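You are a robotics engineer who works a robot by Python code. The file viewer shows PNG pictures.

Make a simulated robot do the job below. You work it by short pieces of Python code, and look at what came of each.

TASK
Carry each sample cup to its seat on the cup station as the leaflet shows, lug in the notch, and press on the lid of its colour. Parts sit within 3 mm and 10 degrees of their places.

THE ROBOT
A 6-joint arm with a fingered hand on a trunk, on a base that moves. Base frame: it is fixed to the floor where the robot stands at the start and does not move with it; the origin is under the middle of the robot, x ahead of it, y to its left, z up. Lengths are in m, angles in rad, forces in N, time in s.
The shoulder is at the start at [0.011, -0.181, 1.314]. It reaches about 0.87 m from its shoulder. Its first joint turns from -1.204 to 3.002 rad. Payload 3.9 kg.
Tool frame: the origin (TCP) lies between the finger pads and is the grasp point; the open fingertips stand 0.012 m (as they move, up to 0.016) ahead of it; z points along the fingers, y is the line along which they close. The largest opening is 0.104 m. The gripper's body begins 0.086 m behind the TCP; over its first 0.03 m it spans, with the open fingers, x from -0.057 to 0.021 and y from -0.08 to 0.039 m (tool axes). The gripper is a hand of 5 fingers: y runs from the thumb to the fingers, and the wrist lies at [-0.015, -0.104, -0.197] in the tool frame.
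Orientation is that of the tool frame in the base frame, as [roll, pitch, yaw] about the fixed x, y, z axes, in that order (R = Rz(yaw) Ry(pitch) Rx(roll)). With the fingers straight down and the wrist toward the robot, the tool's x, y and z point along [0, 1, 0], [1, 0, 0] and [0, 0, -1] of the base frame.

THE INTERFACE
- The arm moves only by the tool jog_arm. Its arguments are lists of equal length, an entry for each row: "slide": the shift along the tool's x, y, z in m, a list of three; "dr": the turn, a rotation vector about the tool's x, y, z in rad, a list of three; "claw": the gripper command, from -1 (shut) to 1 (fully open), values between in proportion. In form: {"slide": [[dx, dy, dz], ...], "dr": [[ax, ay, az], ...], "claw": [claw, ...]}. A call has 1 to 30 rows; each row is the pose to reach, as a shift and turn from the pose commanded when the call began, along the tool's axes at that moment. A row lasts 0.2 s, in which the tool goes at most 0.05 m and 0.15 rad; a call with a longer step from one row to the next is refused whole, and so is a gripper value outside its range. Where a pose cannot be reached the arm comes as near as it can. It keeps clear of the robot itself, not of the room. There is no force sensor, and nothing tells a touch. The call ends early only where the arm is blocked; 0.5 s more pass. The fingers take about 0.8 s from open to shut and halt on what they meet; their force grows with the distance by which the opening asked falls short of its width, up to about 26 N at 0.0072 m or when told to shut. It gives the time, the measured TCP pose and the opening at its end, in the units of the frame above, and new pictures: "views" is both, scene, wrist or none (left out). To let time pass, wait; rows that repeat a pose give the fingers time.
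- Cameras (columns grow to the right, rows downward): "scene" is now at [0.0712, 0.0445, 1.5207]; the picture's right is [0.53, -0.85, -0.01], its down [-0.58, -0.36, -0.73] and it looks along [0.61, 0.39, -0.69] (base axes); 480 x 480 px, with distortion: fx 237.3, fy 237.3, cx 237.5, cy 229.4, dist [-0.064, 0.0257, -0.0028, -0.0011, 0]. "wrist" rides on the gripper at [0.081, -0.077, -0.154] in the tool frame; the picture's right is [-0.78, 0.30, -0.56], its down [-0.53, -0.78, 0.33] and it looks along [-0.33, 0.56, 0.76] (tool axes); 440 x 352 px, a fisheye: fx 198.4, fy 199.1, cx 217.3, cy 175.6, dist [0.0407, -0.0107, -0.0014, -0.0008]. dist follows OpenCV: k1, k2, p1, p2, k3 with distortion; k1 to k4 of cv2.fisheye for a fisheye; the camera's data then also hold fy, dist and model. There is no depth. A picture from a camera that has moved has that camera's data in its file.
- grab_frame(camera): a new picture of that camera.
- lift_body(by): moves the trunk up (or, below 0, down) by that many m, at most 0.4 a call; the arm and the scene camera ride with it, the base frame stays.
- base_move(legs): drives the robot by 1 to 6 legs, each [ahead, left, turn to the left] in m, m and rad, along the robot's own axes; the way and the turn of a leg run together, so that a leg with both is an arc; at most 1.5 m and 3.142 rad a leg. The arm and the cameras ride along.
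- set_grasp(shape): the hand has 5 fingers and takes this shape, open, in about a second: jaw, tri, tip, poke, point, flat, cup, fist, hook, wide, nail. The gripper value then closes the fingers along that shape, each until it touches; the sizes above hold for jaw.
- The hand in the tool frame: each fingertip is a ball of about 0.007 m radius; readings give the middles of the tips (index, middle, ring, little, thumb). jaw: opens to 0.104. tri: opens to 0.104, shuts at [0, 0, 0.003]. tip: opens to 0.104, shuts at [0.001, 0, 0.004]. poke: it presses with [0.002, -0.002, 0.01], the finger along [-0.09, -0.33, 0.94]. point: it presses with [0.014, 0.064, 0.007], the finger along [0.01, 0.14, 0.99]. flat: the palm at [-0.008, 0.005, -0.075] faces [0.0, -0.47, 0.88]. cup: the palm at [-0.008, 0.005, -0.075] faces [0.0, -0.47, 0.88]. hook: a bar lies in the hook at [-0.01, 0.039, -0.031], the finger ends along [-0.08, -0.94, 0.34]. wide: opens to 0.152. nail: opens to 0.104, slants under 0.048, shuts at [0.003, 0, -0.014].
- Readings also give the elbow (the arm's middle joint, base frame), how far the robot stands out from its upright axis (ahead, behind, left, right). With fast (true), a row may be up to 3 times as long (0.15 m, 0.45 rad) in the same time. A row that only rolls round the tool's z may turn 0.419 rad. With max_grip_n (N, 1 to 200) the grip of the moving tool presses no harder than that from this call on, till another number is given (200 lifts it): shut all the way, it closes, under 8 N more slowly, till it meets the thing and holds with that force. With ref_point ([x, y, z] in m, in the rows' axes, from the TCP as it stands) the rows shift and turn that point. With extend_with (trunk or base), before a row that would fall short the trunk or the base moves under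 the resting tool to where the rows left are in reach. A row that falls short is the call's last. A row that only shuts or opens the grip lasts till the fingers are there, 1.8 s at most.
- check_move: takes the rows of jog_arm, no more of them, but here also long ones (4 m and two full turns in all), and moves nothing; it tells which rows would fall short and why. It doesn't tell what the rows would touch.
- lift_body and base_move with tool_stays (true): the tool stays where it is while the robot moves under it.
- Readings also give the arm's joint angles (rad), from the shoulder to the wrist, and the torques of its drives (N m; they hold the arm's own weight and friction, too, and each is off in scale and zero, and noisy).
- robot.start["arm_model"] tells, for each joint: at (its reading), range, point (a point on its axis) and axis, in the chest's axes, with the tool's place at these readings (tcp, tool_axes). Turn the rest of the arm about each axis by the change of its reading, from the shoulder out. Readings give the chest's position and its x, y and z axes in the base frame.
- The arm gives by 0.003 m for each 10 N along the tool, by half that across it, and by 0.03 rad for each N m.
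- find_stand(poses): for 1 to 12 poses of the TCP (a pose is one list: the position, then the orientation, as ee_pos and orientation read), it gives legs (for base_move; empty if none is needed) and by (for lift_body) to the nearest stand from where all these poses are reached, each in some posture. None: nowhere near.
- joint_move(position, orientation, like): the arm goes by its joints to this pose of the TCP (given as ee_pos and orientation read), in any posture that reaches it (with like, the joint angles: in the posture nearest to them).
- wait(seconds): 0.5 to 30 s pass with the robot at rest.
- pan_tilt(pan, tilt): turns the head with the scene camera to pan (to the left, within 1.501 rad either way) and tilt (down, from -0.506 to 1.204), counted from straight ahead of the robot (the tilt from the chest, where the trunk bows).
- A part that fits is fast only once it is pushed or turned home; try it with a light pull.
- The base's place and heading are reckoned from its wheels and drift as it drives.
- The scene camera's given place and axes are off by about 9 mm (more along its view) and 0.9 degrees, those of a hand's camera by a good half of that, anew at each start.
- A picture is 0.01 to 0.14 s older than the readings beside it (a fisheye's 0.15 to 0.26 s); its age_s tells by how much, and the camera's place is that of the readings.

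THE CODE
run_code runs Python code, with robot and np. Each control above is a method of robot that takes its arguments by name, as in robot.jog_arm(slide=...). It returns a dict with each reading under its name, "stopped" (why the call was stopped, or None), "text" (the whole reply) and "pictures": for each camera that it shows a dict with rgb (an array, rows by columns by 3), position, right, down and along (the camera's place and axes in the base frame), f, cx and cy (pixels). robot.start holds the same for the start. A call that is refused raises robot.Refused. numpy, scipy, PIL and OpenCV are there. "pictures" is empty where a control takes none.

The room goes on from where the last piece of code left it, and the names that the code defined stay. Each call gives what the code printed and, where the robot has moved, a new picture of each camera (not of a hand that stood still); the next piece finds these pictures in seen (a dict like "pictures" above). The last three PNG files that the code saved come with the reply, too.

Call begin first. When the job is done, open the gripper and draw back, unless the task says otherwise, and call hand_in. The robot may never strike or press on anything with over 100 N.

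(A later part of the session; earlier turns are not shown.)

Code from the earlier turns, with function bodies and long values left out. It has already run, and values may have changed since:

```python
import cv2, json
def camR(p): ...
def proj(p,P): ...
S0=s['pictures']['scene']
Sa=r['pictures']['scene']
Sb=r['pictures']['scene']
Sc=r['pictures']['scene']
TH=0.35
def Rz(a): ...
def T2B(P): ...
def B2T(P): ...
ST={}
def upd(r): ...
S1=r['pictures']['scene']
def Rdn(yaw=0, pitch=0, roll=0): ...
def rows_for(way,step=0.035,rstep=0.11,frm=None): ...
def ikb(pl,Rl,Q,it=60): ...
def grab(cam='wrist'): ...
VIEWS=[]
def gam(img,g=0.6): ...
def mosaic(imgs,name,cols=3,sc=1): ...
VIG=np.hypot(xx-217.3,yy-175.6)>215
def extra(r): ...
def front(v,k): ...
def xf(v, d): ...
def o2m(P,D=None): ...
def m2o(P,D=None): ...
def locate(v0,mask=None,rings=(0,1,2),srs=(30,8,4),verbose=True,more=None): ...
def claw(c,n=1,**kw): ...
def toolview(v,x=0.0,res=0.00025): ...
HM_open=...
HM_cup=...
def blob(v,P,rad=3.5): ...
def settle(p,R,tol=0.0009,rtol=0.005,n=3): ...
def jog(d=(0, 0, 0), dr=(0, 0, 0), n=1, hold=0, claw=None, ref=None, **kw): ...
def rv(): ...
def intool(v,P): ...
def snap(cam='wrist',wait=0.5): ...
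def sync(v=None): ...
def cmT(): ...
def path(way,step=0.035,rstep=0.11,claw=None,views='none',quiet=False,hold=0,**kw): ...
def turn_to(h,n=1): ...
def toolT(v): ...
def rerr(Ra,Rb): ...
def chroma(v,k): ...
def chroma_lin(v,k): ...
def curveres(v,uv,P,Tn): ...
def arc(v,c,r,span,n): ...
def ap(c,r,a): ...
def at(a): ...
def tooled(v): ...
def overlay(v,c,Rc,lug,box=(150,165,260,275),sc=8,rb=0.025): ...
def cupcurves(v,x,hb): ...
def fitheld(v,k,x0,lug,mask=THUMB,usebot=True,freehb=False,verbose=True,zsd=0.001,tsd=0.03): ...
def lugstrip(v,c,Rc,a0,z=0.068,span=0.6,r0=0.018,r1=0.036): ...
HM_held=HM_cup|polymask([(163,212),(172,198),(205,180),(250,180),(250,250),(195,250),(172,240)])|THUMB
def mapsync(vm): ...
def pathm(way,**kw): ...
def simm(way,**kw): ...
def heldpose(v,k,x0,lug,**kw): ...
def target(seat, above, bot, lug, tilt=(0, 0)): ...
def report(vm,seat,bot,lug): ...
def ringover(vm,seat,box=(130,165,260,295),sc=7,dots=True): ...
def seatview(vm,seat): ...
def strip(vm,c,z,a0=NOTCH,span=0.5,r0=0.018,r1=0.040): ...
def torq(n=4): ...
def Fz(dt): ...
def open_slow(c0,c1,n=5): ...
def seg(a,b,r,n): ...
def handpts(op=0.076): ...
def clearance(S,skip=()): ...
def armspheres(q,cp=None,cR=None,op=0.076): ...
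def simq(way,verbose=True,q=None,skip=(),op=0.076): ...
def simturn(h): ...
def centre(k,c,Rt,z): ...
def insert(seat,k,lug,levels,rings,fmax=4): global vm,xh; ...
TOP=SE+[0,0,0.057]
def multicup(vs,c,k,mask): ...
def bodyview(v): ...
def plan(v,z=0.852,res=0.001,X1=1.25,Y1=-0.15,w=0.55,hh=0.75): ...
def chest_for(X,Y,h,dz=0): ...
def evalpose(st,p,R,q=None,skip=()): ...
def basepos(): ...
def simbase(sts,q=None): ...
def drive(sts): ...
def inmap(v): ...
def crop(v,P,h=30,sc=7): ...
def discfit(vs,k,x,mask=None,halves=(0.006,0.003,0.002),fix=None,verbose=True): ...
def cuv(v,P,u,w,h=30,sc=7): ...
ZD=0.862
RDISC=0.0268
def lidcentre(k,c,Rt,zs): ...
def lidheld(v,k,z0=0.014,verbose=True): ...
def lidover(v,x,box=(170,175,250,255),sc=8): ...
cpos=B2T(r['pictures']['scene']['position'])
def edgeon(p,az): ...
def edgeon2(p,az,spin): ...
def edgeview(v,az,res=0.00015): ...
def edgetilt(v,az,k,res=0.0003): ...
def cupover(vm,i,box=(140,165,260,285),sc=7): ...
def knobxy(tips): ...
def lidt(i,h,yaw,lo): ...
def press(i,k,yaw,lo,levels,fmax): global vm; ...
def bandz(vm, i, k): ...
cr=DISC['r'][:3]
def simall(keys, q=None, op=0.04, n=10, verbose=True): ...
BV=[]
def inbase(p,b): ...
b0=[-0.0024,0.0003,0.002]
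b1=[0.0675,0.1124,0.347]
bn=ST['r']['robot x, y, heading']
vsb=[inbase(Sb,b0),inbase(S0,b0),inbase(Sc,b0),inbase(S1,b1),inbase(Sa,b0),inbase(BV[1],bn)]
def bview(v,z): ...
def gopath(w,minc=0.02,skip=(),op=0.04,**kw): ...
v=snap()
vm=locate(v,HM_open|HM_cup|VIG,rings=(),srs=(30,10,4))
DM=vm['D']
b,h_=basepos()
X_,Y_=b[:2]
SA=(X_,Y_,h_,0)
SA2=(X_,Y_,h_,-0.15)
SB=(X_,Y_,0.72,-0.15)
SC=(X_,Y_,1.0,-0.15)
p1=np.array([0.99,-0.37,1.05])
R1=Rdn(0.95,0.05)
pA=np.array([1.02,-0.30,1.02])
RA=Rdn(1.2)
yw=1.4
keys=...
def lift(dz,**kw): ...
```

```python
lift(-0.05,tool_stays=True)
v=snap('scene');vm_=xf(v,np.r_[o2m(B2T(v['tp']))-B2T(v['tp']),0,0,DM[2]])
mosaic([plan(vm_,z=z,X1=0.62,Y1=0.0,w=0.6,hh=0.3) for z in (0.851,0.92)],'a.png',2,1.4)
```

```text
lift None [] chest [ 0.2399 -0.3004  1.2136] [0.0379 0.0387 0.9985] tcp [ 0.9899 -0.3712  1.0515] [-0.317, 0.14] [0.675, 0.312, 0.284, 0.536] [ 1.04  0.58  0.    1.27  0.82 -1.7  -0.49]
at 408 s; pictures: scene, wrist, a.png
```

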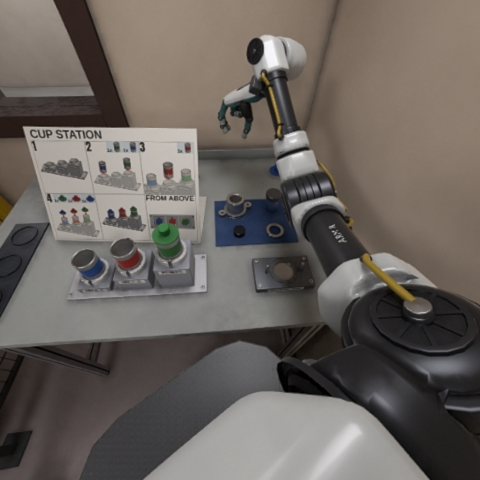

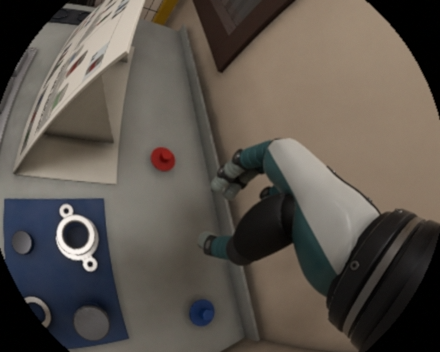

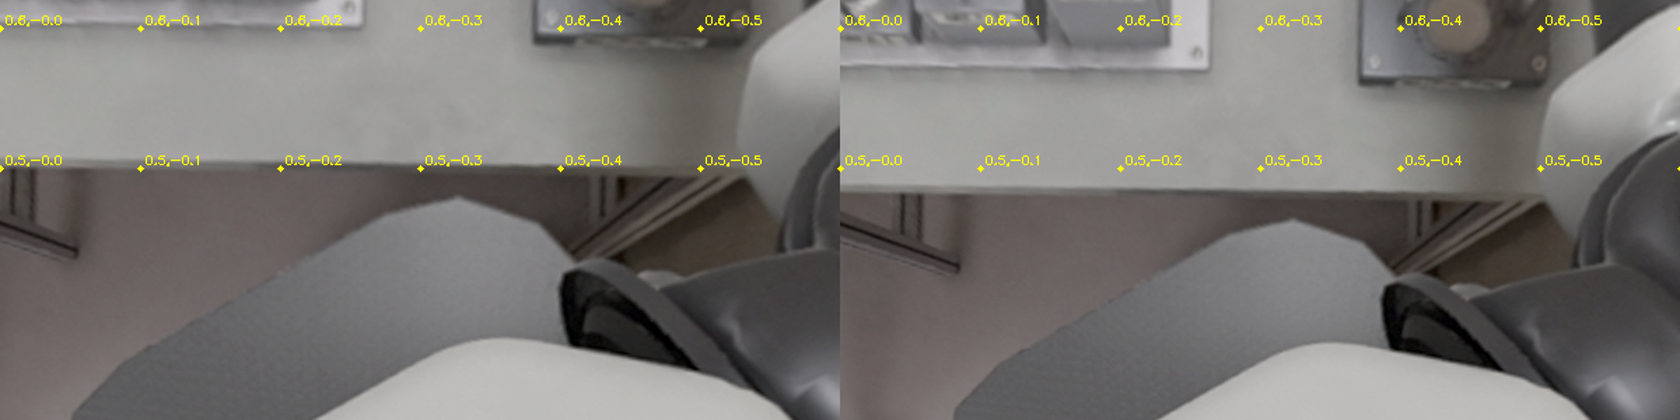

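```python
def setchest():
    global CO,CRo
    b=ST['r']['robot x, y, heading'];CO=Rz(-b[2])@(ST['cp']-[b[0],b[1],0]);CRo=Rz(-b[2])@ST['cR']
def chest_for(X,Y,h,dz=0):
    R=Rz(TH+h-DM[2]);return T2B(m2o([X,Y,0]))+R@CO+[0,0,dz],R@CRo
setchest();print(CO)
X_,Y_=map(float,basepos()[0][:2]);h_=float(basepos()[1])
for hC,yw in ((1.0,1.4),(1.1,1.45),(1.1,1.55)):
    SA=(X_,Y_,h_,0);SB=(X_,Y_,0.72,0);SC=(X_,Y_,hC,0);pA=np.array([1.025,-0.29,1.0]);RA=Rdn(1.25);print(hC,yw)
    simall([(SA,p1,R1),(SB,p1,R1),(SB,pA,RA),(SC,pA,RA),(SC,np.array([1.033,-0.27,0.96]),Rdn(yw)),(SC,np.r_[cr[:2],0.92],Rdn(yw)),(SC,np.r_[cr[:2],0.876],Rdn(yw))])
```

```text
[-0.0119 -0.0061  1.2136]
1.0 1.4
(0.24756304115192912, -0.2893086785956933, 0.72, 0) [ 0.99 -0.37  1.05] q [ 0.64  1.11  0.    1.49  1.27 -1.45 -0.27] worst 0.0000 marg 0.32 dq 0.07 elbow [ 0.66 -0.56  1.11] {'wallR': 0.021}
(0.24756304115192912, -0.2893086785956933, 0.72, 0) [ 1.025 -0.29   1.   ] q [ 1.09  0.69  0.    0.94  0.9  -1.64 -0.82] worst 0.0000 marg 0.36 dq 0.08 elbow [ 0.7  -0.41  1.11] {'wallR': 0.021}
(0.24756304115192912, -0.2893086785956933, 1.0, 0) [ 1.025 -0.29   1.   ] q [ 0.25  1.45  0.    1.23  1.76 -1.18 -0.63] worst 0.0000 marg 0.37 dq 0.20 elbow [ 0.71 -0.51  1.18] {}
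(0.24756304115192912, -0.2893086785956933, 1.0, 0) [ 1.033 -0.27   0.96 ] q [ 0.63  1.15  0.    1.02  1.43 -1.45 -0.88] worst 0.0000 marg 0.56 dq 0.06 elbow [ 0.72 -0.45  1.12] {'leaf': 0.053}
(0.24756304115192912, -0.2893086785956933, 1.0, 0) [ 1.033 -0.223  0.92 ] q [ 0.73  0.99  0.    0.95  1.25 -1.43 -0.9 ] worst 0.0000 marg 0.56 dq 0.02 elbow [ 0.72 -0.4   1.09] {'gusset': 0.056, 'leaf': 0.027, 'table': 0.056}
(0.24756304115192912, -0.2893086785956933, 1.0, 0) [ 1.033 -0.223  0.876] q [ 0.72  0.94  0.    0.85  1.23 -1.36 -0.99] worst 0.0000 marg 0.58 dq 0.01 elbow [ 0.72 -0.39  1.08] {'gusset': 0.056, 'leaf': 0.027, 'table': 0.012}
1.1 1.45
(0.24756304115192912, -0.2893086785956933, 0.72, 0) [ 0.99 -0.37  1.05] q [ 0.64  1.11  0.    1.49  1.27 -1.45 -0.27] worst 0.0000 marg 0.32 dq 0.07 elbow [ 0.66 -0.56  1.11] {'wallR': 0.021}
(0.24756304115192912, -0.2893086785956933, 0.72, 0) [ 1.025 -0.29   1.   ] q [ 1.09  0.69  0.    0.94  0.9  -1.64 -0.82] worst 0.0000 marg 0.36 dq 0.08 elbow [ 0.7  -0.41  1.11] {'wallR': 0.021}
(0.24756304115192912, -0.2893086785956933, 1.1, 0) [ 1.025 -0.29   1.   ] q [-0.04  1.64  0.    1.29  1.92 -0.86 -0.54] worst 0.0899 marg 0.37 dq 0.35 elbow [ 0.74 -0.43  1.29] {'gusset': 0.049, 'leaf': 0.02}
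(0.24756304115192912, -0.2893086785956933, 1.1, 0) [ 1.033 -0.27   0.96 ] q [-0.74  1.93  0.    0.76  2.86 -1.06 -1.43] worst 0.0898 marg 0.00 dq 0.71 elbow [ 0.75 -0.4   1.27] {'gusset': 0.05, 'leaf': 0.017}
(0.24756304115192912, -0.2893086785956933, 1.1, 0) [ 1.033 -0.223  0.92 ] q [-1.14  2.12  0.    0.53  2.86 -1.09 -1.58] worst 0.1790 marg 0.00 dq 0.05 elbow [ 0.75 -0.34  1.26] {'wallB': 0.052}
(0.24756304115192912, -0.2893086785956933, 1.1, 0) [ 1.033 -0.223  0.876] q [-1.15  2.17  0.    0.36  2.86 -1.17 -1.59] worst 0.2626 marg 0.00 dq 0.09 elbow [ 0.75 -0.31  1.25] {'wallB': 0.027}
1.1 1.55
(0.24756304115192912, -0.2893086785956933, 0.72, 0) [ 0.99 -0.37  1.05] q [ 0.64  1.11  0.    1.49  1.27 -1.45 -0.27] worst 0.0000 marg 0.32 dq 0.07 elbow [ 0.66 -0.56  1.11] {'wallR': 0.021}
(0.24756304115192912, -0.2893086785956933, 0.72, 0) [ 1.025 -0.29   1.   ] q [ 1.09  0.69  0.    0.94  0.9  -1.64 -0.82] worst 0.0000 marg 0.36 dq 0.08 elbow [ 0.7  -0.41  1.11] {'wallR': 0.021}
(0.24756304115192912, -0.2893086785956933, 1.1, 0) [ 1.025 -0.29   1.   ] q [-0.04  1.64  0.    1.29  1.92 -0.86 -0.54] worst 0.0899 marg 0.37 dq 0.35 elbow [ 0.74 -0.43  1.29] {'gusset': 0.049, 'leaf': 0.02}
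(0.24756304115192912, -0.2893086785956933, 1.1, 0) [ 1.033 -0.27   0.96 ] q [ 0.46  1.32  0.    0.92  1.7  -1.44 -1.08] worst 0.0898 marg 0.47 dq 0.44 elbow [ 0.74 -0.44  1.15] {'gusset': 0.05, 'leaf': 0.021}
(0.24756304115192912, -0.2893086785956933, 1.1, 0) [ 1.033 -0.223  0.92 ] q [ 0.62  1.14  0.    0.87  1.46 -1.44 -1.07] worst 0.0000 marg 0.56 dq 0.02 elbow [ 0.74 -0.4   1.11] {'leaf': 0.042, 'table': 0.056}
(0.24756304115192912, -0.2893086785956933, 1.1, 0) [ 1.033 -0.223  0.876] q [ 0.66  1.07  0.    0.75  1.41 -1.4  -1.18] worst 0.0000 marg 0.56 dq 0.02 elbow [ 0.73 -0.38  1.1 ] {'leaf': 0.039, 'table': 0.012}
at 408 s; pictures: none, as the robot has not moved
```

```python
def turn_stay(h):
    d=h-basepos()[1];r=upd(robot.base_move(legs=[[0,0,float(d)]],tool_stays=True));sync();print('turn',r['stopped'],extra(r),basepos(),'tcp',o2m(B2T(ST['p'])),np.round(ST['q'],2));return r
pA=np.array([1.03,-0.30,0.97]);RA=Rdn(1.25)
SB=(X_,Y_,0.64,0);SC=(X_,Y_,0.96,0)
simall([(SA,p1,R1),(SB,p1,R1),(SB,pA,RA),(SC,pA,RA),(SC,np.array([1.035,-0.27,0.95]),Rdn(1.45)),(SC,np.r_[cr[:2],0.92],Rdn(1.45)),(SC,np.r_[cr[:2],0.876],Rdn(1.45))])
turn_stay(0.64)
gopath([(pA,RA)],step=0.025)
turn_stay(0.96)
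upd(robot.pan_tilt(pan=-0.95,tilt=0.65))
v=inmap(snap());x=discfit([v],'r',np.r_[cr[:2],ZD,RDISC],mask=HM_cup|VIG,fix=True,halves=(0.012,0.005,0.002))
```

```text
(0.24756304115192912, -0.2893086785956933, 0.64, 0) [ 0.99 -0.37  1.05] q [ 0.84  0.88  0.    1.41  1.06 -1.6  -0.36] worst 0.0000 marg 0.32 dq 0.03 elbow [ 0.67 -0.52  1.08] {}
(0.24756304115192912, -0.2893086785956933, 0.64, 0) [ 1.03 -0.3   0.97] q [ 1.2   0.57  0.    0.71  0.79 -1.56 -0.97] worst 0.0000 marg 0.38 dq 0.13 elbow [ 0.7  -0.4   1.13] {}
(0.24756304115192912, -0.2893086785956933, 0.96, 0) [ 1.03 -0.3   0.97] q [ 0.47  1.24  0.    1.16  1.51 -1.32 -0.69] worst 0.0000 marg 0.43 dq 0.13 elbow [ 0.71 -0.49  1.13] {}
(0.24756304115192912, -0.2893086785956933, 0.96, 0) [ 1.035 -0.27   0.95 ] q [ 0.83  1.02  0.    0.89  1.26 -1.55 -1.01] worst 0.0000 marg 0.46 dq 0.04 elbow [ 0.73 -0.42  1.11] {}
(0.24756304115192912, -0.2893086785956933, 0.96, 0) [ 1.033 -0.223  0.92 ] q [ 0.88  0.9   0.    0.83  1.14 -1.5  -1.01] worst 0.0000 marg 0.46 dq 0.01 elbow [ 0.72 -0.38  1.09] {'leaf': 0.03, 'table': 0.056}
(0.24756304115192912, -0.2893086785956933, 0.96, 0) [ 1.033 -0.223  0.876] q [ 0.89  0.86  0.    0.7   1.11 -1.42 -1.11] worst 0.0000 marg 0.51 dq 0.02 elbow [ 0.72 -0.37  1.09] {'leaf': 0.03, 'table': 0.012}
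turn None [] (array([ 0.2479, -0.29  ,  0.    ]), np.float64(0.6368734092227064)) tcp [ 0.9901 -0.3709  1.0501] [ 0.84  0.87  0.    1.42  1.05 -1.61 -0.36]
  plan worst 0.0000 dq 0.23 {}
T [ 1.0353 -0.2944  0.9707] w 0.041 q [ 1.19  0.56  0.    0.74  0.78 -1.56 -0.95] err mm [-0.3 -0.7  0.7] mrad [ 2. -3.  1.] 
turn None [] (array([ 0.2453, -0.2911,  0.    ]), np.float64(0.9658734092227064)) tcp [ 1.0312 -0.295   0.9697] [ 0.48  1.23  0.    1.18  1.5  -1.34 -0.67]
r disc [ 1.0328 -0.2264  0.862   0.0268] 50 0.03
at 416 s; pictures: scene, wrist
```

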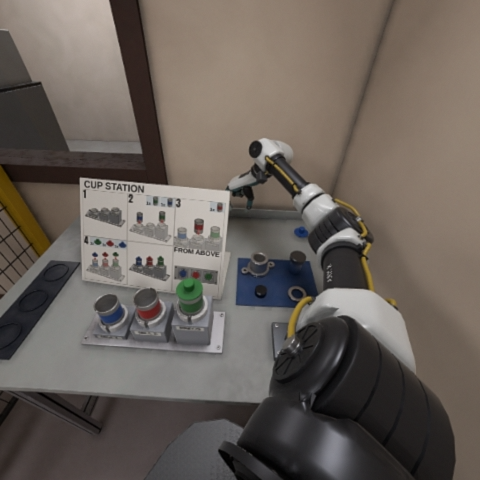

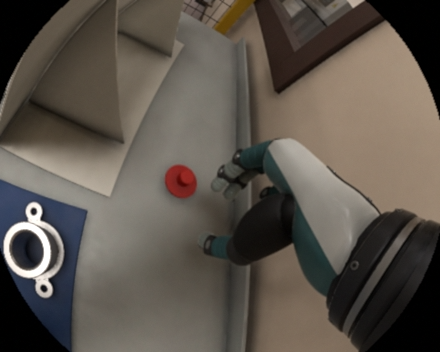

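```python
mapsync(v);Rl=Rdn(1.45);c=x[:3]
gopath([([1.035,-0.27,0.945],Rl),(np.r_[c[:2],0.925],Rl)],step=0.015,rstep=0.06,hold=1)
v,c=lidcentre('r',c,Rl,(0.90,None))
sv=snap('scene')
mosaic([gam(v['rgb'])[160:290,140:280],gam(sv['rgb'])[130:260,190:330]],'a.png',2,6)
```

```text
plan worst 0.0000 dq 0.20 {'leaf': 0.033}
T [ 1.038  -0.2193  0.9244] w 0.041 q [ 0.86  0.92  0.    0.88  1.16 -1.51 -0.98] err mm [ 0.2  0.7 -0.6] mrad [ 1.  3. -1.] 
r disc [ 1.0329 -0.2253  0.862   0.0268] 43 0.07
lid in tool [-0.0003 -0.0006  0.0623] rot [ 0.0025  0.0029 -0.0015]
T [ 1.0378 -0.2204  0.8992] w 0.041 q [ 0.83  0.9   0.    0.85  1.16 -1.46 -1.01] err mm [-0.1 -1.5 -0.8] mrad [ 1. -3. -2.] 
r disc [ 1.0329 -0.2267  0.862   0.0268] 40 0.07
lid in tool [ 0.0002 -0.0004  0.0368] rot [ 0.0023 -0.0039 -0.0006]
at 421 s; pictures: scene, wrist, a.png
```

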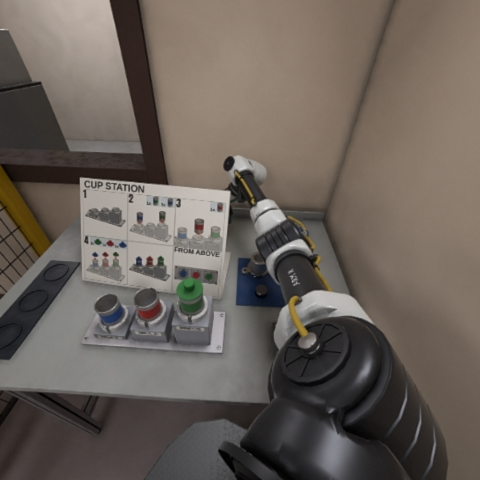

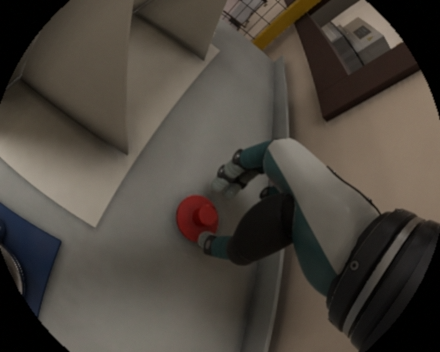

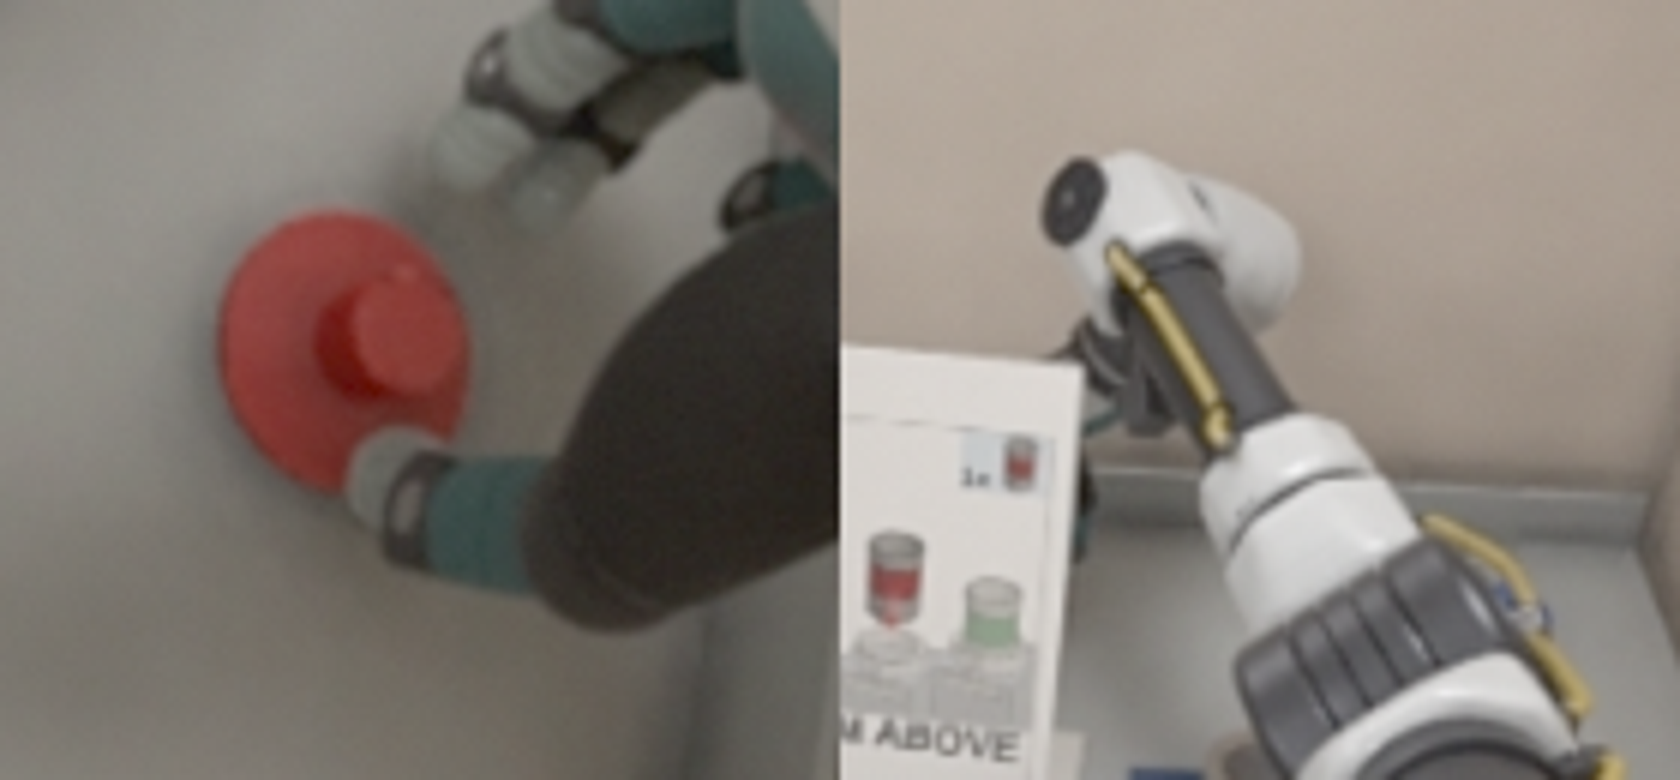

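```python
def grablid(k,v,c,Rl):
    mapsync(v);off=0.0005*Rl[:,1]+0.0007*Rl[:,0]
    t0=torq(2)
    pathm([(np.r_[c[:2]-off[:2],0.8755],Rl)],step=0.006,claw=-0.3,hold=1);print(Fz(torq(2)-t0))
    E0=snap()
    claw(-1,max_grip_n=5);claw(-1,max_grip_n=14);E1=snap()
    p,R=cmT();path([(p+[0,0,0.03],R)],step=0.008);E2=snap()
    for e in (E0,E1,E2): lidheld(e,k)
    print(knobxy(E2['tips']))
    mosaic([gam(v['rgb'])[165:265,160:260] for v in (E0,E1,E2)],'a.png',3,6)
grablid('r',v,c,Rl)
gopath([([1.035,-0.27,0.945],Rl),(pA,RA)],step=0.015,rstep=0.06)
```

```text
T [ 1.0374 -0.2218  0.8762] w 0.0366 q [ 0.84  0.87  0.    0.78  1.14 -1.43 -1.07] err mm [-1.2 -0.9  0.7] mrad [-7. -1. -2.] 
(array([ 3.584 ,  0.5689, -2.5058]), np.float64(-0.643053016980332))
w 0.0148 tips [[0.0086, 0.0118, 0.0041], [-0.0099, 0.0133, 0.0042], [-0.0251, -0.007, -0.0574], [-0.036, -0.0072, -0.0646], [0.0002, -0.0181, 0.0031]] [] 
w 0.0138 tips [[0.0093, 0.0107, 0.0039], [-0.0085, 0.0125, 0.0039], [-0.0248, -0.0066, -0.0625], [-0.0363, -0.0074, -0.0676], [0.0005, -0.0155, 0.0035]] [] 
T [ 1.0374 -0.2221  0.9072] w 0.0133 q [ 0.83  0.91  0.    0.86  1.16 -1.48 -1.  ] err mm [-1.1 -1.2  1.7] mrad [-9. -1. -4.] 
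lid in hand [ -0.1   0.4 -14.   26.8] 22 rms 0.14
lid in hand [ -2.3   0.6 -14.   26.8] 26 rms 0.13
lid in hand [ -2.8   0.9 -14.   26.8] 27 rms 0.2
(array([-0.0004, -0.0003]), np.float64(0.01527869397673149))
  plan worst 0.0000 dq 0.12 {'leaf': 0.045}
T [ 1.0364 -0.2922  0.9732] w 0.0134 q [ 0.47  1.25  0.    1.18  1.51 -1.33 -0.67] err mm [0.8 1.4 3.2] mrad [-4.  1.  5.]
at 431 s; pictures: scene, wrist, a.png
```

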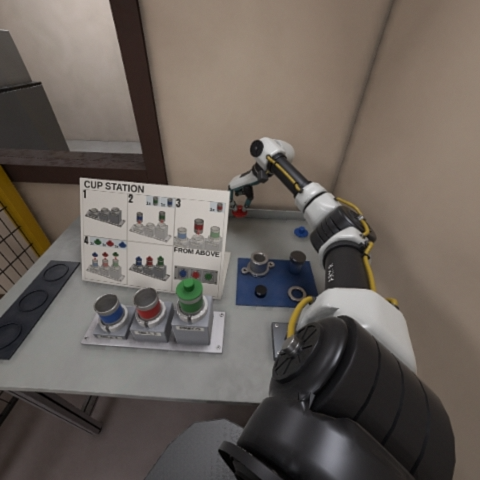

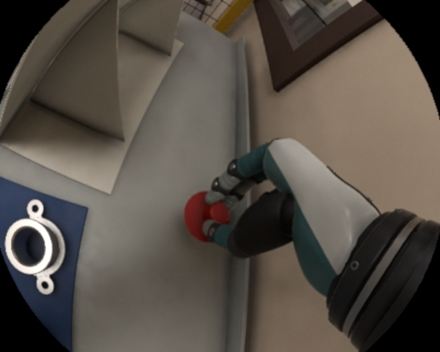

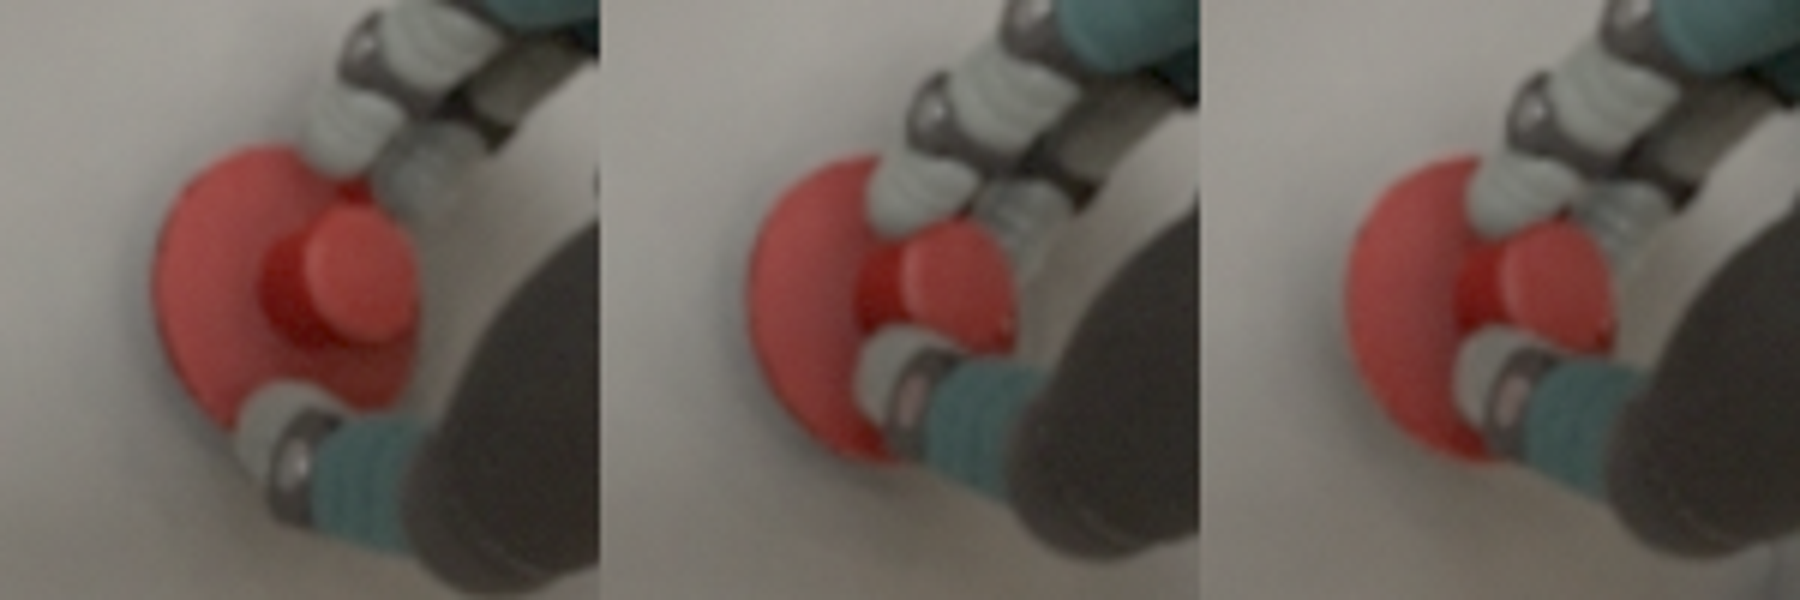

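```python
r=turn_stay(0.66);assert not r['stopped']
gopath([([1.01,-0.35,1.0],Rdn(1.05,0.02)),(p1,R1)],step=0.025)
r=turn_stay(0.48);assert not r['stopped']
lift(1.3140-ST['cp'][2],tool_stays=True);setchest()
gopath([([0.96,-0.35,1.18],Rdn(0.75,0.2)),([0.84,-0.27,1.2],Rdn(0.5,0.4))],step=0.03)
b,h_=basepos()
assert simbase([(0.11,b[1],h_,0),(0.11,b[1],0.25,0),(0.11,0.06,0.25,0)][:3]) >0.04
drive([(0.11,b[1],0.25),(0.11,0.06,0.25)])
upd(robot.pan_tilt(pan=-0.35,tilt=0.45))
v=snap();vm=locate(v,HM_held|VIG,rings=(),srs=(40,10,4));DM=vm['D'];mapsync(vm);print(DM,basepos());lidheld(v,'r');print(knobxy(v['tips']))
```

```text
turn None [] (array([ 0.2472, -0.2901,  0.    ]), np.float64(0.6648734092227064)) tcp [ 1.0304 -0.2961  0.9715] [ 1.17  0.59  0.    0.77  0.8  -1.58 -0.94]
  plan worst 0.0000 dq 0.17 {'wallR': 0.051}
T [ 0.9949 -0.3648  1.0508] w 0.0135 q [ 0.79  0.94  0.    1.45  1.12 -1.58 -0.32] err mm [-1.4 -0.8  0.8] mrad [3. 3. 1.] 
turn None [] (array([ 0.2452, -0.2922,  0.    ]), np.float64(0.4818734092227064)) tcp [ 0.9898 -0.3717  1.0502] [ 1.06  0.54  0.    1.25  0.79 -1.7  -0.51]
lift None [] chest [ 0.2262 -0.3066  1.3135] [0.0071 0.0027 1.    ] tcp [ 0.9898 -0.3726  1.0486] [-0.417, 0.04] [0.672, 0.312, 0.284, 0.527] [ 0.87  0.51  0.    1.15  0.78 -1.49 -0.61]
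  plan worst 0.0000 dq 0.16 {}
T [ 0.8443 -0.2636  1.2009] w 0.0132 q [ 0.62  0.14  0.    2.19  0.15 -1.74  0.08] err mm [-1.1  1.8  0.9] mrad [ 1. -5. -5.] 
base near {'leaf': 0.095}
drive None [] (array([ 0.1111, -0.2898,  0.    ]), np.float64(0.24987340922270637)) tcp [ 0.6982 -0.4002  1.202 ]
drive None [] (array([0.1103, 0.0611, 0.    ]), np.float64(0.24787340922270637)) tcp [ 0.6947 -0.0466  1.2008]
locate: leaf 39 ring 0 med 0.06 d [ -2.4  -5.9   0.6   0.2  -0.3 -16.3] sd [0.7 0.8 0.5 1.7 1.9 2.4] toolmap [ 0.6914 -0.0547  1.2025]
[-0.0015  0.0054 -0.0163] (array([0.1121, 0.0625, 0.    ]), np.float64(0.240732172746031))
lid in hand [ -3.2   0.1 -14.   26.8] 27 rms 0.42
(array([-0.0008, -0.0004]), np.float64(0.015081252477115382))
at 450 s; pictures: scene, wrist
```

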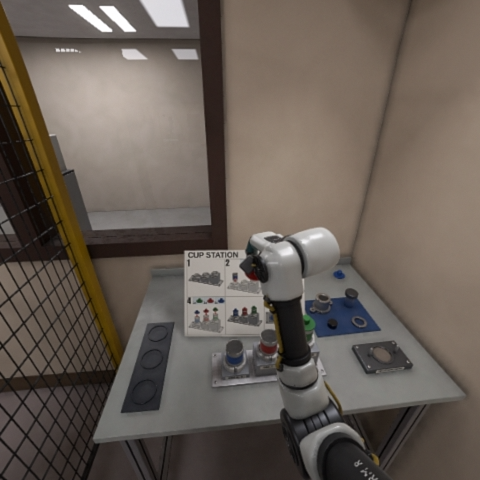

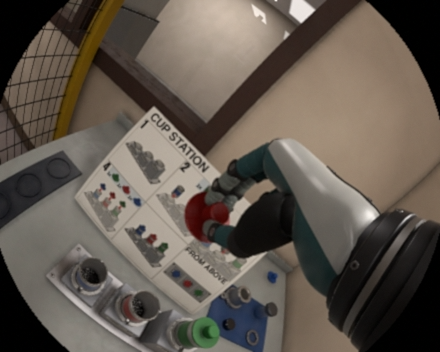

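```python
def checklid(k):
    global cpos
    cpos=B2T(grab('scene')['position']);ims=[];out=[]
    for az,spin in ((0,-0.8),(-0.9,-0.9)):
        p=np.array([0.57,0.015,1.32]);w=[(p,edgeon2(p,az,spin))];q,wst,mm=simq(w)
        assert wst<2e-3
        path(w,rstep=0.09,quiet=True);v=snap('scene');ims.append(edgeview(v,az));out.append(np.round(edgetilt(v,az,k),4))
    print(out);mosaic(ims,'b.png',2,1)
checklid('r')
upd(robot.pan_tilt(pan=-0.4,tilt=0.85))
YL=0.6
gopath([([0.64,-0.05,1.16],Rdn(0.6,0.2)),(TOP[1]+[0,0,0.06],Rdn(YL))],op=0.02,step=0.03,hold=1)
simm([(TOP[1]+[0,0,0.005],Rdn(YL))],op=0.04)
v=snap();vm=locate(v,HM_held|VIG,rings=(),srs=(10,4));DM=vm['D'];xl=lidheld(v,'r');print([np.round(knobxy(u['tips'])[0]*1000,1) for u in VIEWS[-4:]])
mosaic([cupover(vm,1),lidover(v,xl,sc=10)],'a.png',2,1)
```

```text
q [ 0.65  0.9   0.    2.02  2.11 -1.16  0.07] worst 0.0 margin 0.23 j2min 0.26 dq 0.21 elbow [ 0.38 -0.33  1.17] near {}
q [ 0.65  0.93  0.    2.3   1.57 -1.31  1.28] worst 0.0 margin 0.21 j2min 0.9 dq 0.13 elbow [ 0.38 -0.33  1.18] near {}
[array([-0.4128, -0.0043,  0.0224]), array([-0.3252, -0.0033,  0.024 ])]
  plan worst 0.0000 dq 0.14 {'green': 0.047, 'red': 0.044}
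T [ 0.6578 -0.0869  1.0466] w 0.0124 q [ 0.39  0.42  0.    2.06  0.62 -1.73 -0.06] err mm [-0.3  2.  -0.7] mrad [-2. -4. -4.] 
q [ 0.29  0.4   0.    1.99  0.59 -1.59 -0.12] worst 0.0 margin 0.33 j2min 0.4 dq 0.05 elbow [ 0.32 -0.21  1.03] near {'green': 0.032, 'seat1': 0.049, 'seat2': 0.034, 'red': -0.01}
locate: leaf 30 ring 0 med 0.05 d [ -4.4  -5.    0.5   0.6  -0.3 -16.3] sd [0.9 0.9 0.5 1.6 1.8 4.1] toolmap [ 0.6533 -0.0923  1.0469]
lid in hand [ -3.2  -0.1 -14.   26.8] 26 rms 0.38
[array([-0.8, -0.4]), array([-1. , -0.5]), array([-0.7, -0.4]), array([-1.1, -1.3])]
at 464 s; pictures: scene, wrist, b.png, a.png
```

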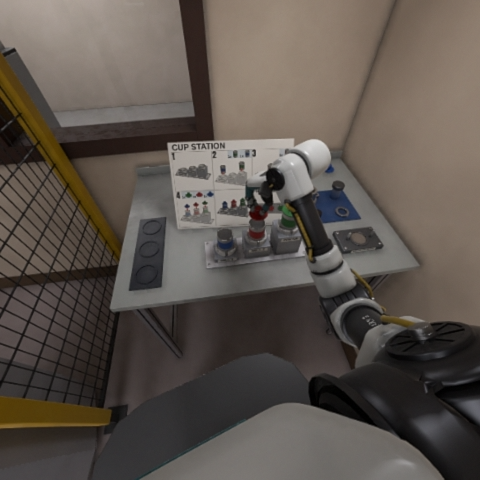

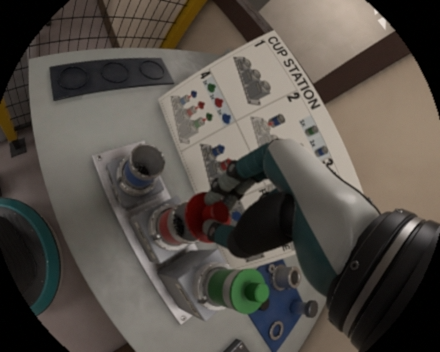

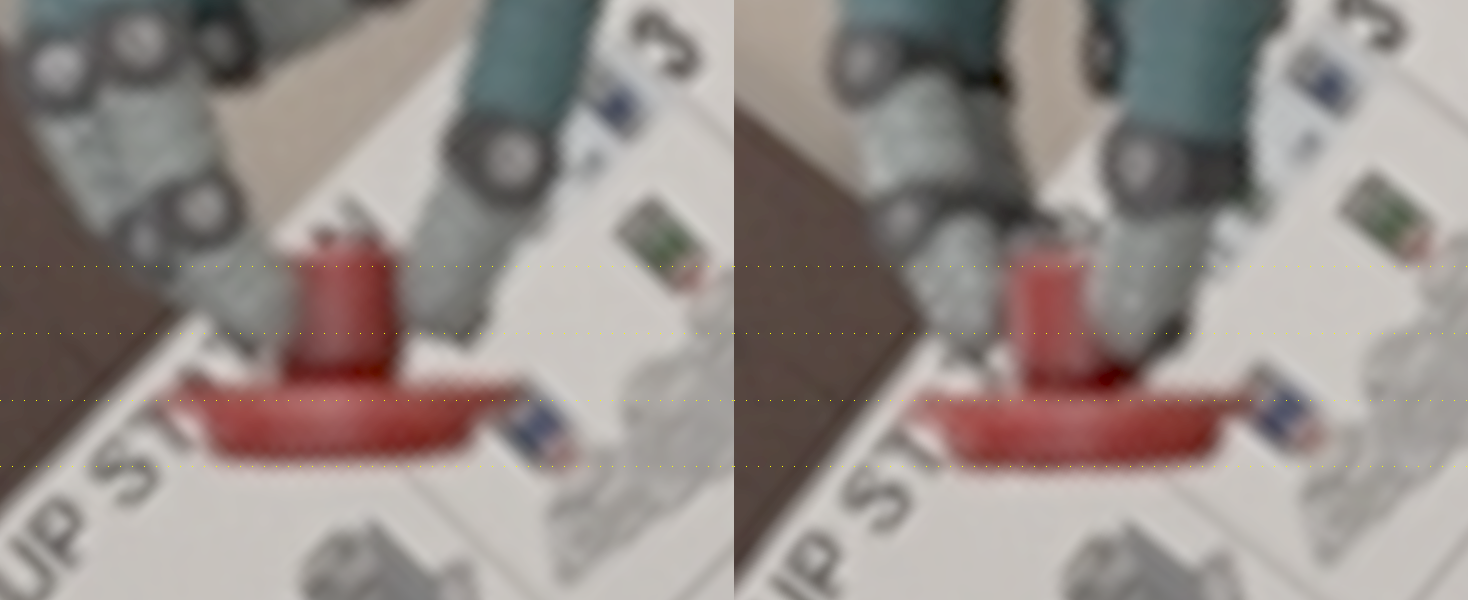

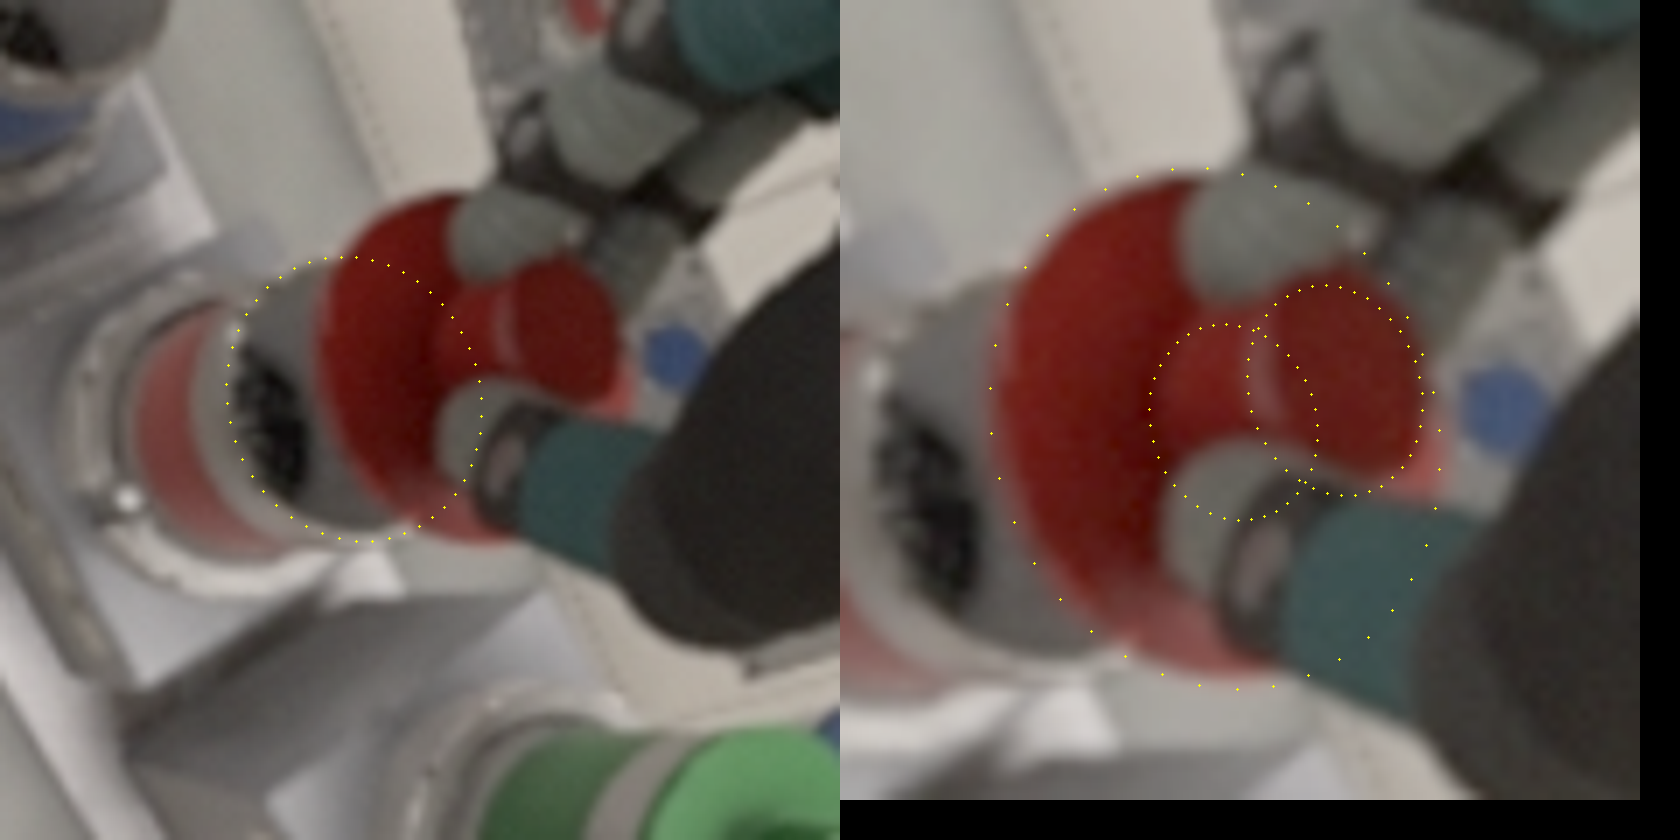

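```python
lo=np.array([-0.0011,-0.0006,0])
mapsync(vm);pathm([lidt(1,0.032,YL,lo)],step=0.01,hold=1)
v=snap();vm=locate(v,HM_held|VIG,rings=(),srs=(6,4));DM=vm['D'];mapsync(vm)
print('off',np.round((toolT(vm)[0]-lidt(1,0,YL,lo)[0])*1000,1),'band',bandz(vm,1,'r'))
ims=[cupover(vm,1,sc=5)]
pathm([lidt(1,0.030,YL,lo)],step=0.01,hold=1,quiet=True);t0=torq(3)
press(1,'r',YL,lo,(0.026,0.023,0.021,0.019,0.017,0.015),5)
mosaic(ims,'a.png',3,1)
```

```text
T [ 0.6614 -0.0892  1.0193] w 0.0131 q [ 0.35  0.41  0.    2.01  0.61 -1.67 -0.1 ] err mm [ 1.4 -1.2  0. ] mrad [2. 7. 7.] 
locate: leaf 33 ring 0 med 0.03 d [ -4.7  -4.8   0.3   0.2  -0.2 -18. ] sd [0.7 0.8 0.5 1.5 1.7 3.7] toolmap [ 0.6567 -0.0933  1.0195]
off [ 1.1 -0.3 32.2] band 0.0010483906007421819
cmd 0.026 tool-target [ 0.1  0.3 25.9] F [ 0.6  0.3 -0.2] 0.0 w 0.0134 tipz [0.0042 0.0032 0.0024] lid in hand [ -3.6  -0.1 -14.   26.8] 26 rms 0.38
cmd 0.023 tool-target [ 0.   0.9 23.2] F [ 0.5  0.6 -0.2] 0.1 w 0.0134 tipz [0.0042 0.0032 0.0024] lid in hand [ -3.5  -0.2 -14.   26.8] 26 rms 0.36
cmd 0.021 tool-target [ 0.2 -0.1 21.3] F [ 1.1  0.4 -0.3] 0.2 w 0.0138 tipz [0.0046 0.0045 0.0031] lid in hand [ -3.   -0.2 -14.   26.8] 26 rms 0.27
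cmd 0.019 tool-target [-0.2  0.5 20.7] F [ 0.9 -0.1  1.9] 2.2 w 0.0139 tipz [0.0035 0.0038 0.0032] lid in hand [ -3.2  -0.3 -14.   26.8] 26 rms 0.32
cmd 0.017 tool-target [-0.5  0.5 20.3] F [-0.5  1.7  6.4] 6.3 w 0.0131 tipz [0.0041 0.0033 0.0032] lid in hand [ -3.   -0.2 -14.   26.8] 26 rms 0.35
at 479 s; pictures: scene, wrist, a.png
```

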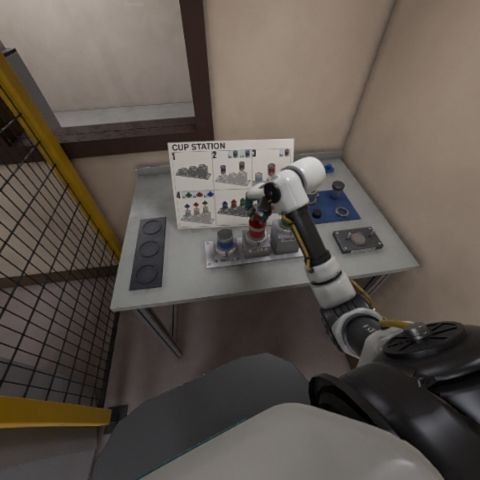

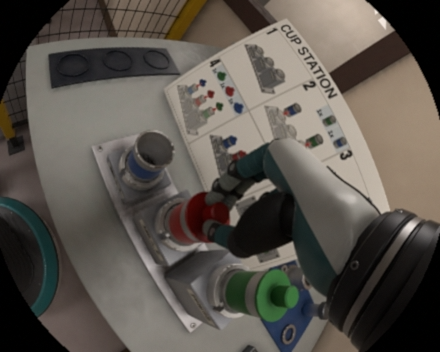

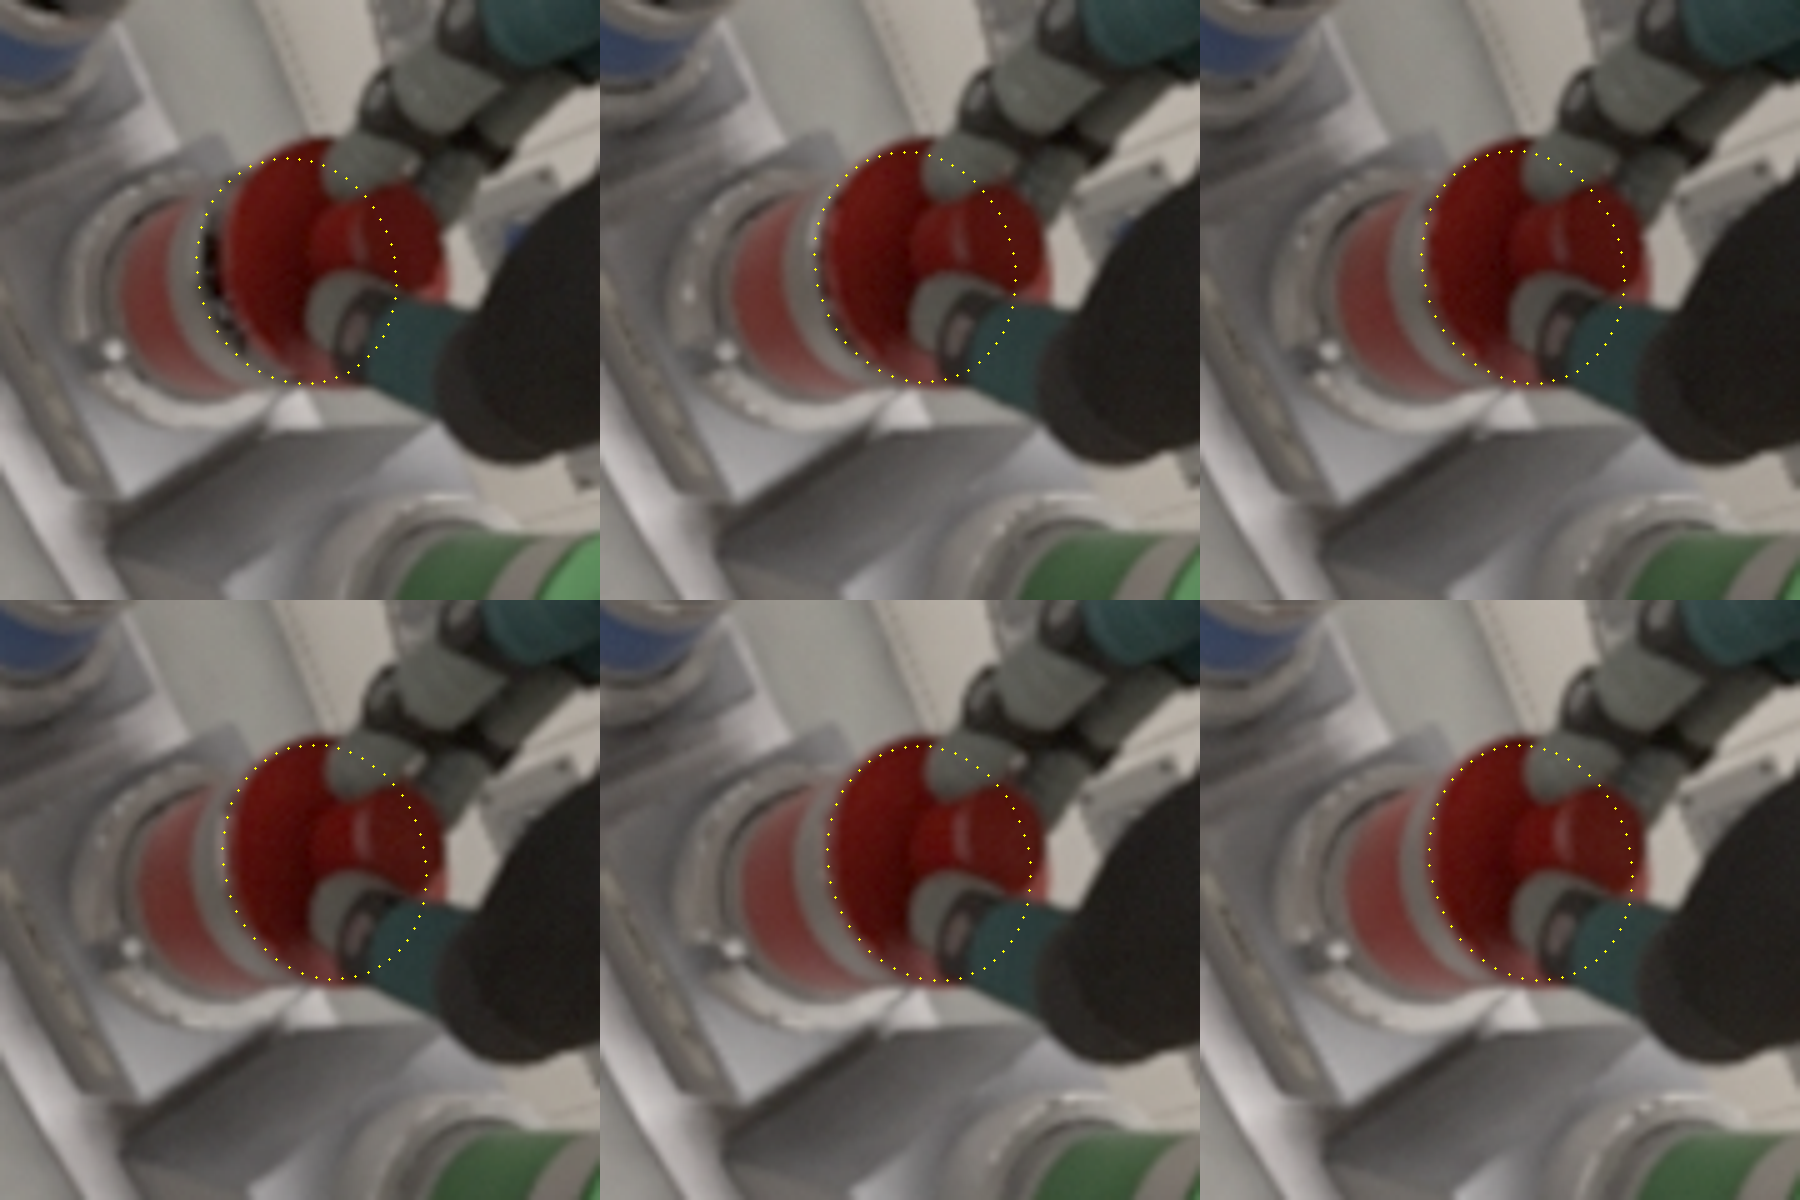

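```python
claw(-1,max_grip_n=22);ims=[]
press(1,'r',YL,lo,(0.015,0.012,0.009,0.007,0.005),19)
def pulltest(i,k,hs):
    global vm
    ims=[]
    for h_ in hs:
        pathm([lidt(i,h_,YL,lo)],step=0.003,hold=1,quiet=True)
        v=snap();vm=locate(v,HM_held|VIG,rings=(),srs=(5,4),verbose=False);F=Fz(torq(2)-t0)
        print('cmd',h_,'tool-target',np.round((toolT(vm)[0]-lidt(i,0,YL,lo)[0])*1000,1),'F',np.round(F[0],1),round(F[1],1),'band',round(bandz(vm,i,k)*1000,1))
        ims.append(cupover(vm,i,sc=7))
    mosaic([ims[0],ims[-1]],'a.png',2,1)
pulltest(1,'r',(0.019,0.023,0.026))
```

```text
w 0.0115 tips [[0.0093, 0.0101, 0.0041], [-0.008, 0.0122, 0.004], [-0.0263, -0.0041, -0.0653], [-0.0369, -0.0058, -0.0697], [0.0015, -0.0155, 0.0021]] [] 
cmd 0.015 tool-target [-0.3  0.5 20.1] F [-1.5 -1.1 10.3] 9.5 w 0.0114 tipz [0.0043 0.004  0.0028] lid in hand [ -2.5  -0.5 -14.   26.8] 25 rms 0.28
cmd 0.012 tool-target [-0.7  0.7 19.4] F [-1.9  1.1 13.5] 12.8 w 0.0123 tipz [0.0041 0.0023 0.002 ] lid in hand [ -2.6  -0.5 -14.   26.8] 26 rms 0.26
cmd 0.009 tool-target [-0.3  0.4 19. ] F [-3.1  1.3 18.3] 17.0 w 0.0123 tipz [0.0041 0.0031 0.002 ] lid in hand [ -2.6  -0.6 -14.   26.8] 25 rms 0.25
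cmd 0.007 tool-target [-0.4  0.7 19.1] F [-2.4  0.2 22.2] 21.1 w 0.0126 tipz [0.0041 0.0031 0.002 ] lid in hand [ -2.5  -0.8 -14.   26.8] 24 rms 0.27
cmd 0.019 tool-target [-0.1  0.6 20.2] F [ 0.4 -0.1  3.7] 3.8 band 4.1
cmd 0.023 tool-target [ 0.9  0.5 22.1] F [ 1.1  0.  -2. ] -1.6 band 3.7
cmd 0.026 tool-target [ 0.6  0.3 24.6] F [ 0.1  0.5 -2.1] -2.0 band 5.3
at 496 s; pictures: scene, wrist, a.png
```

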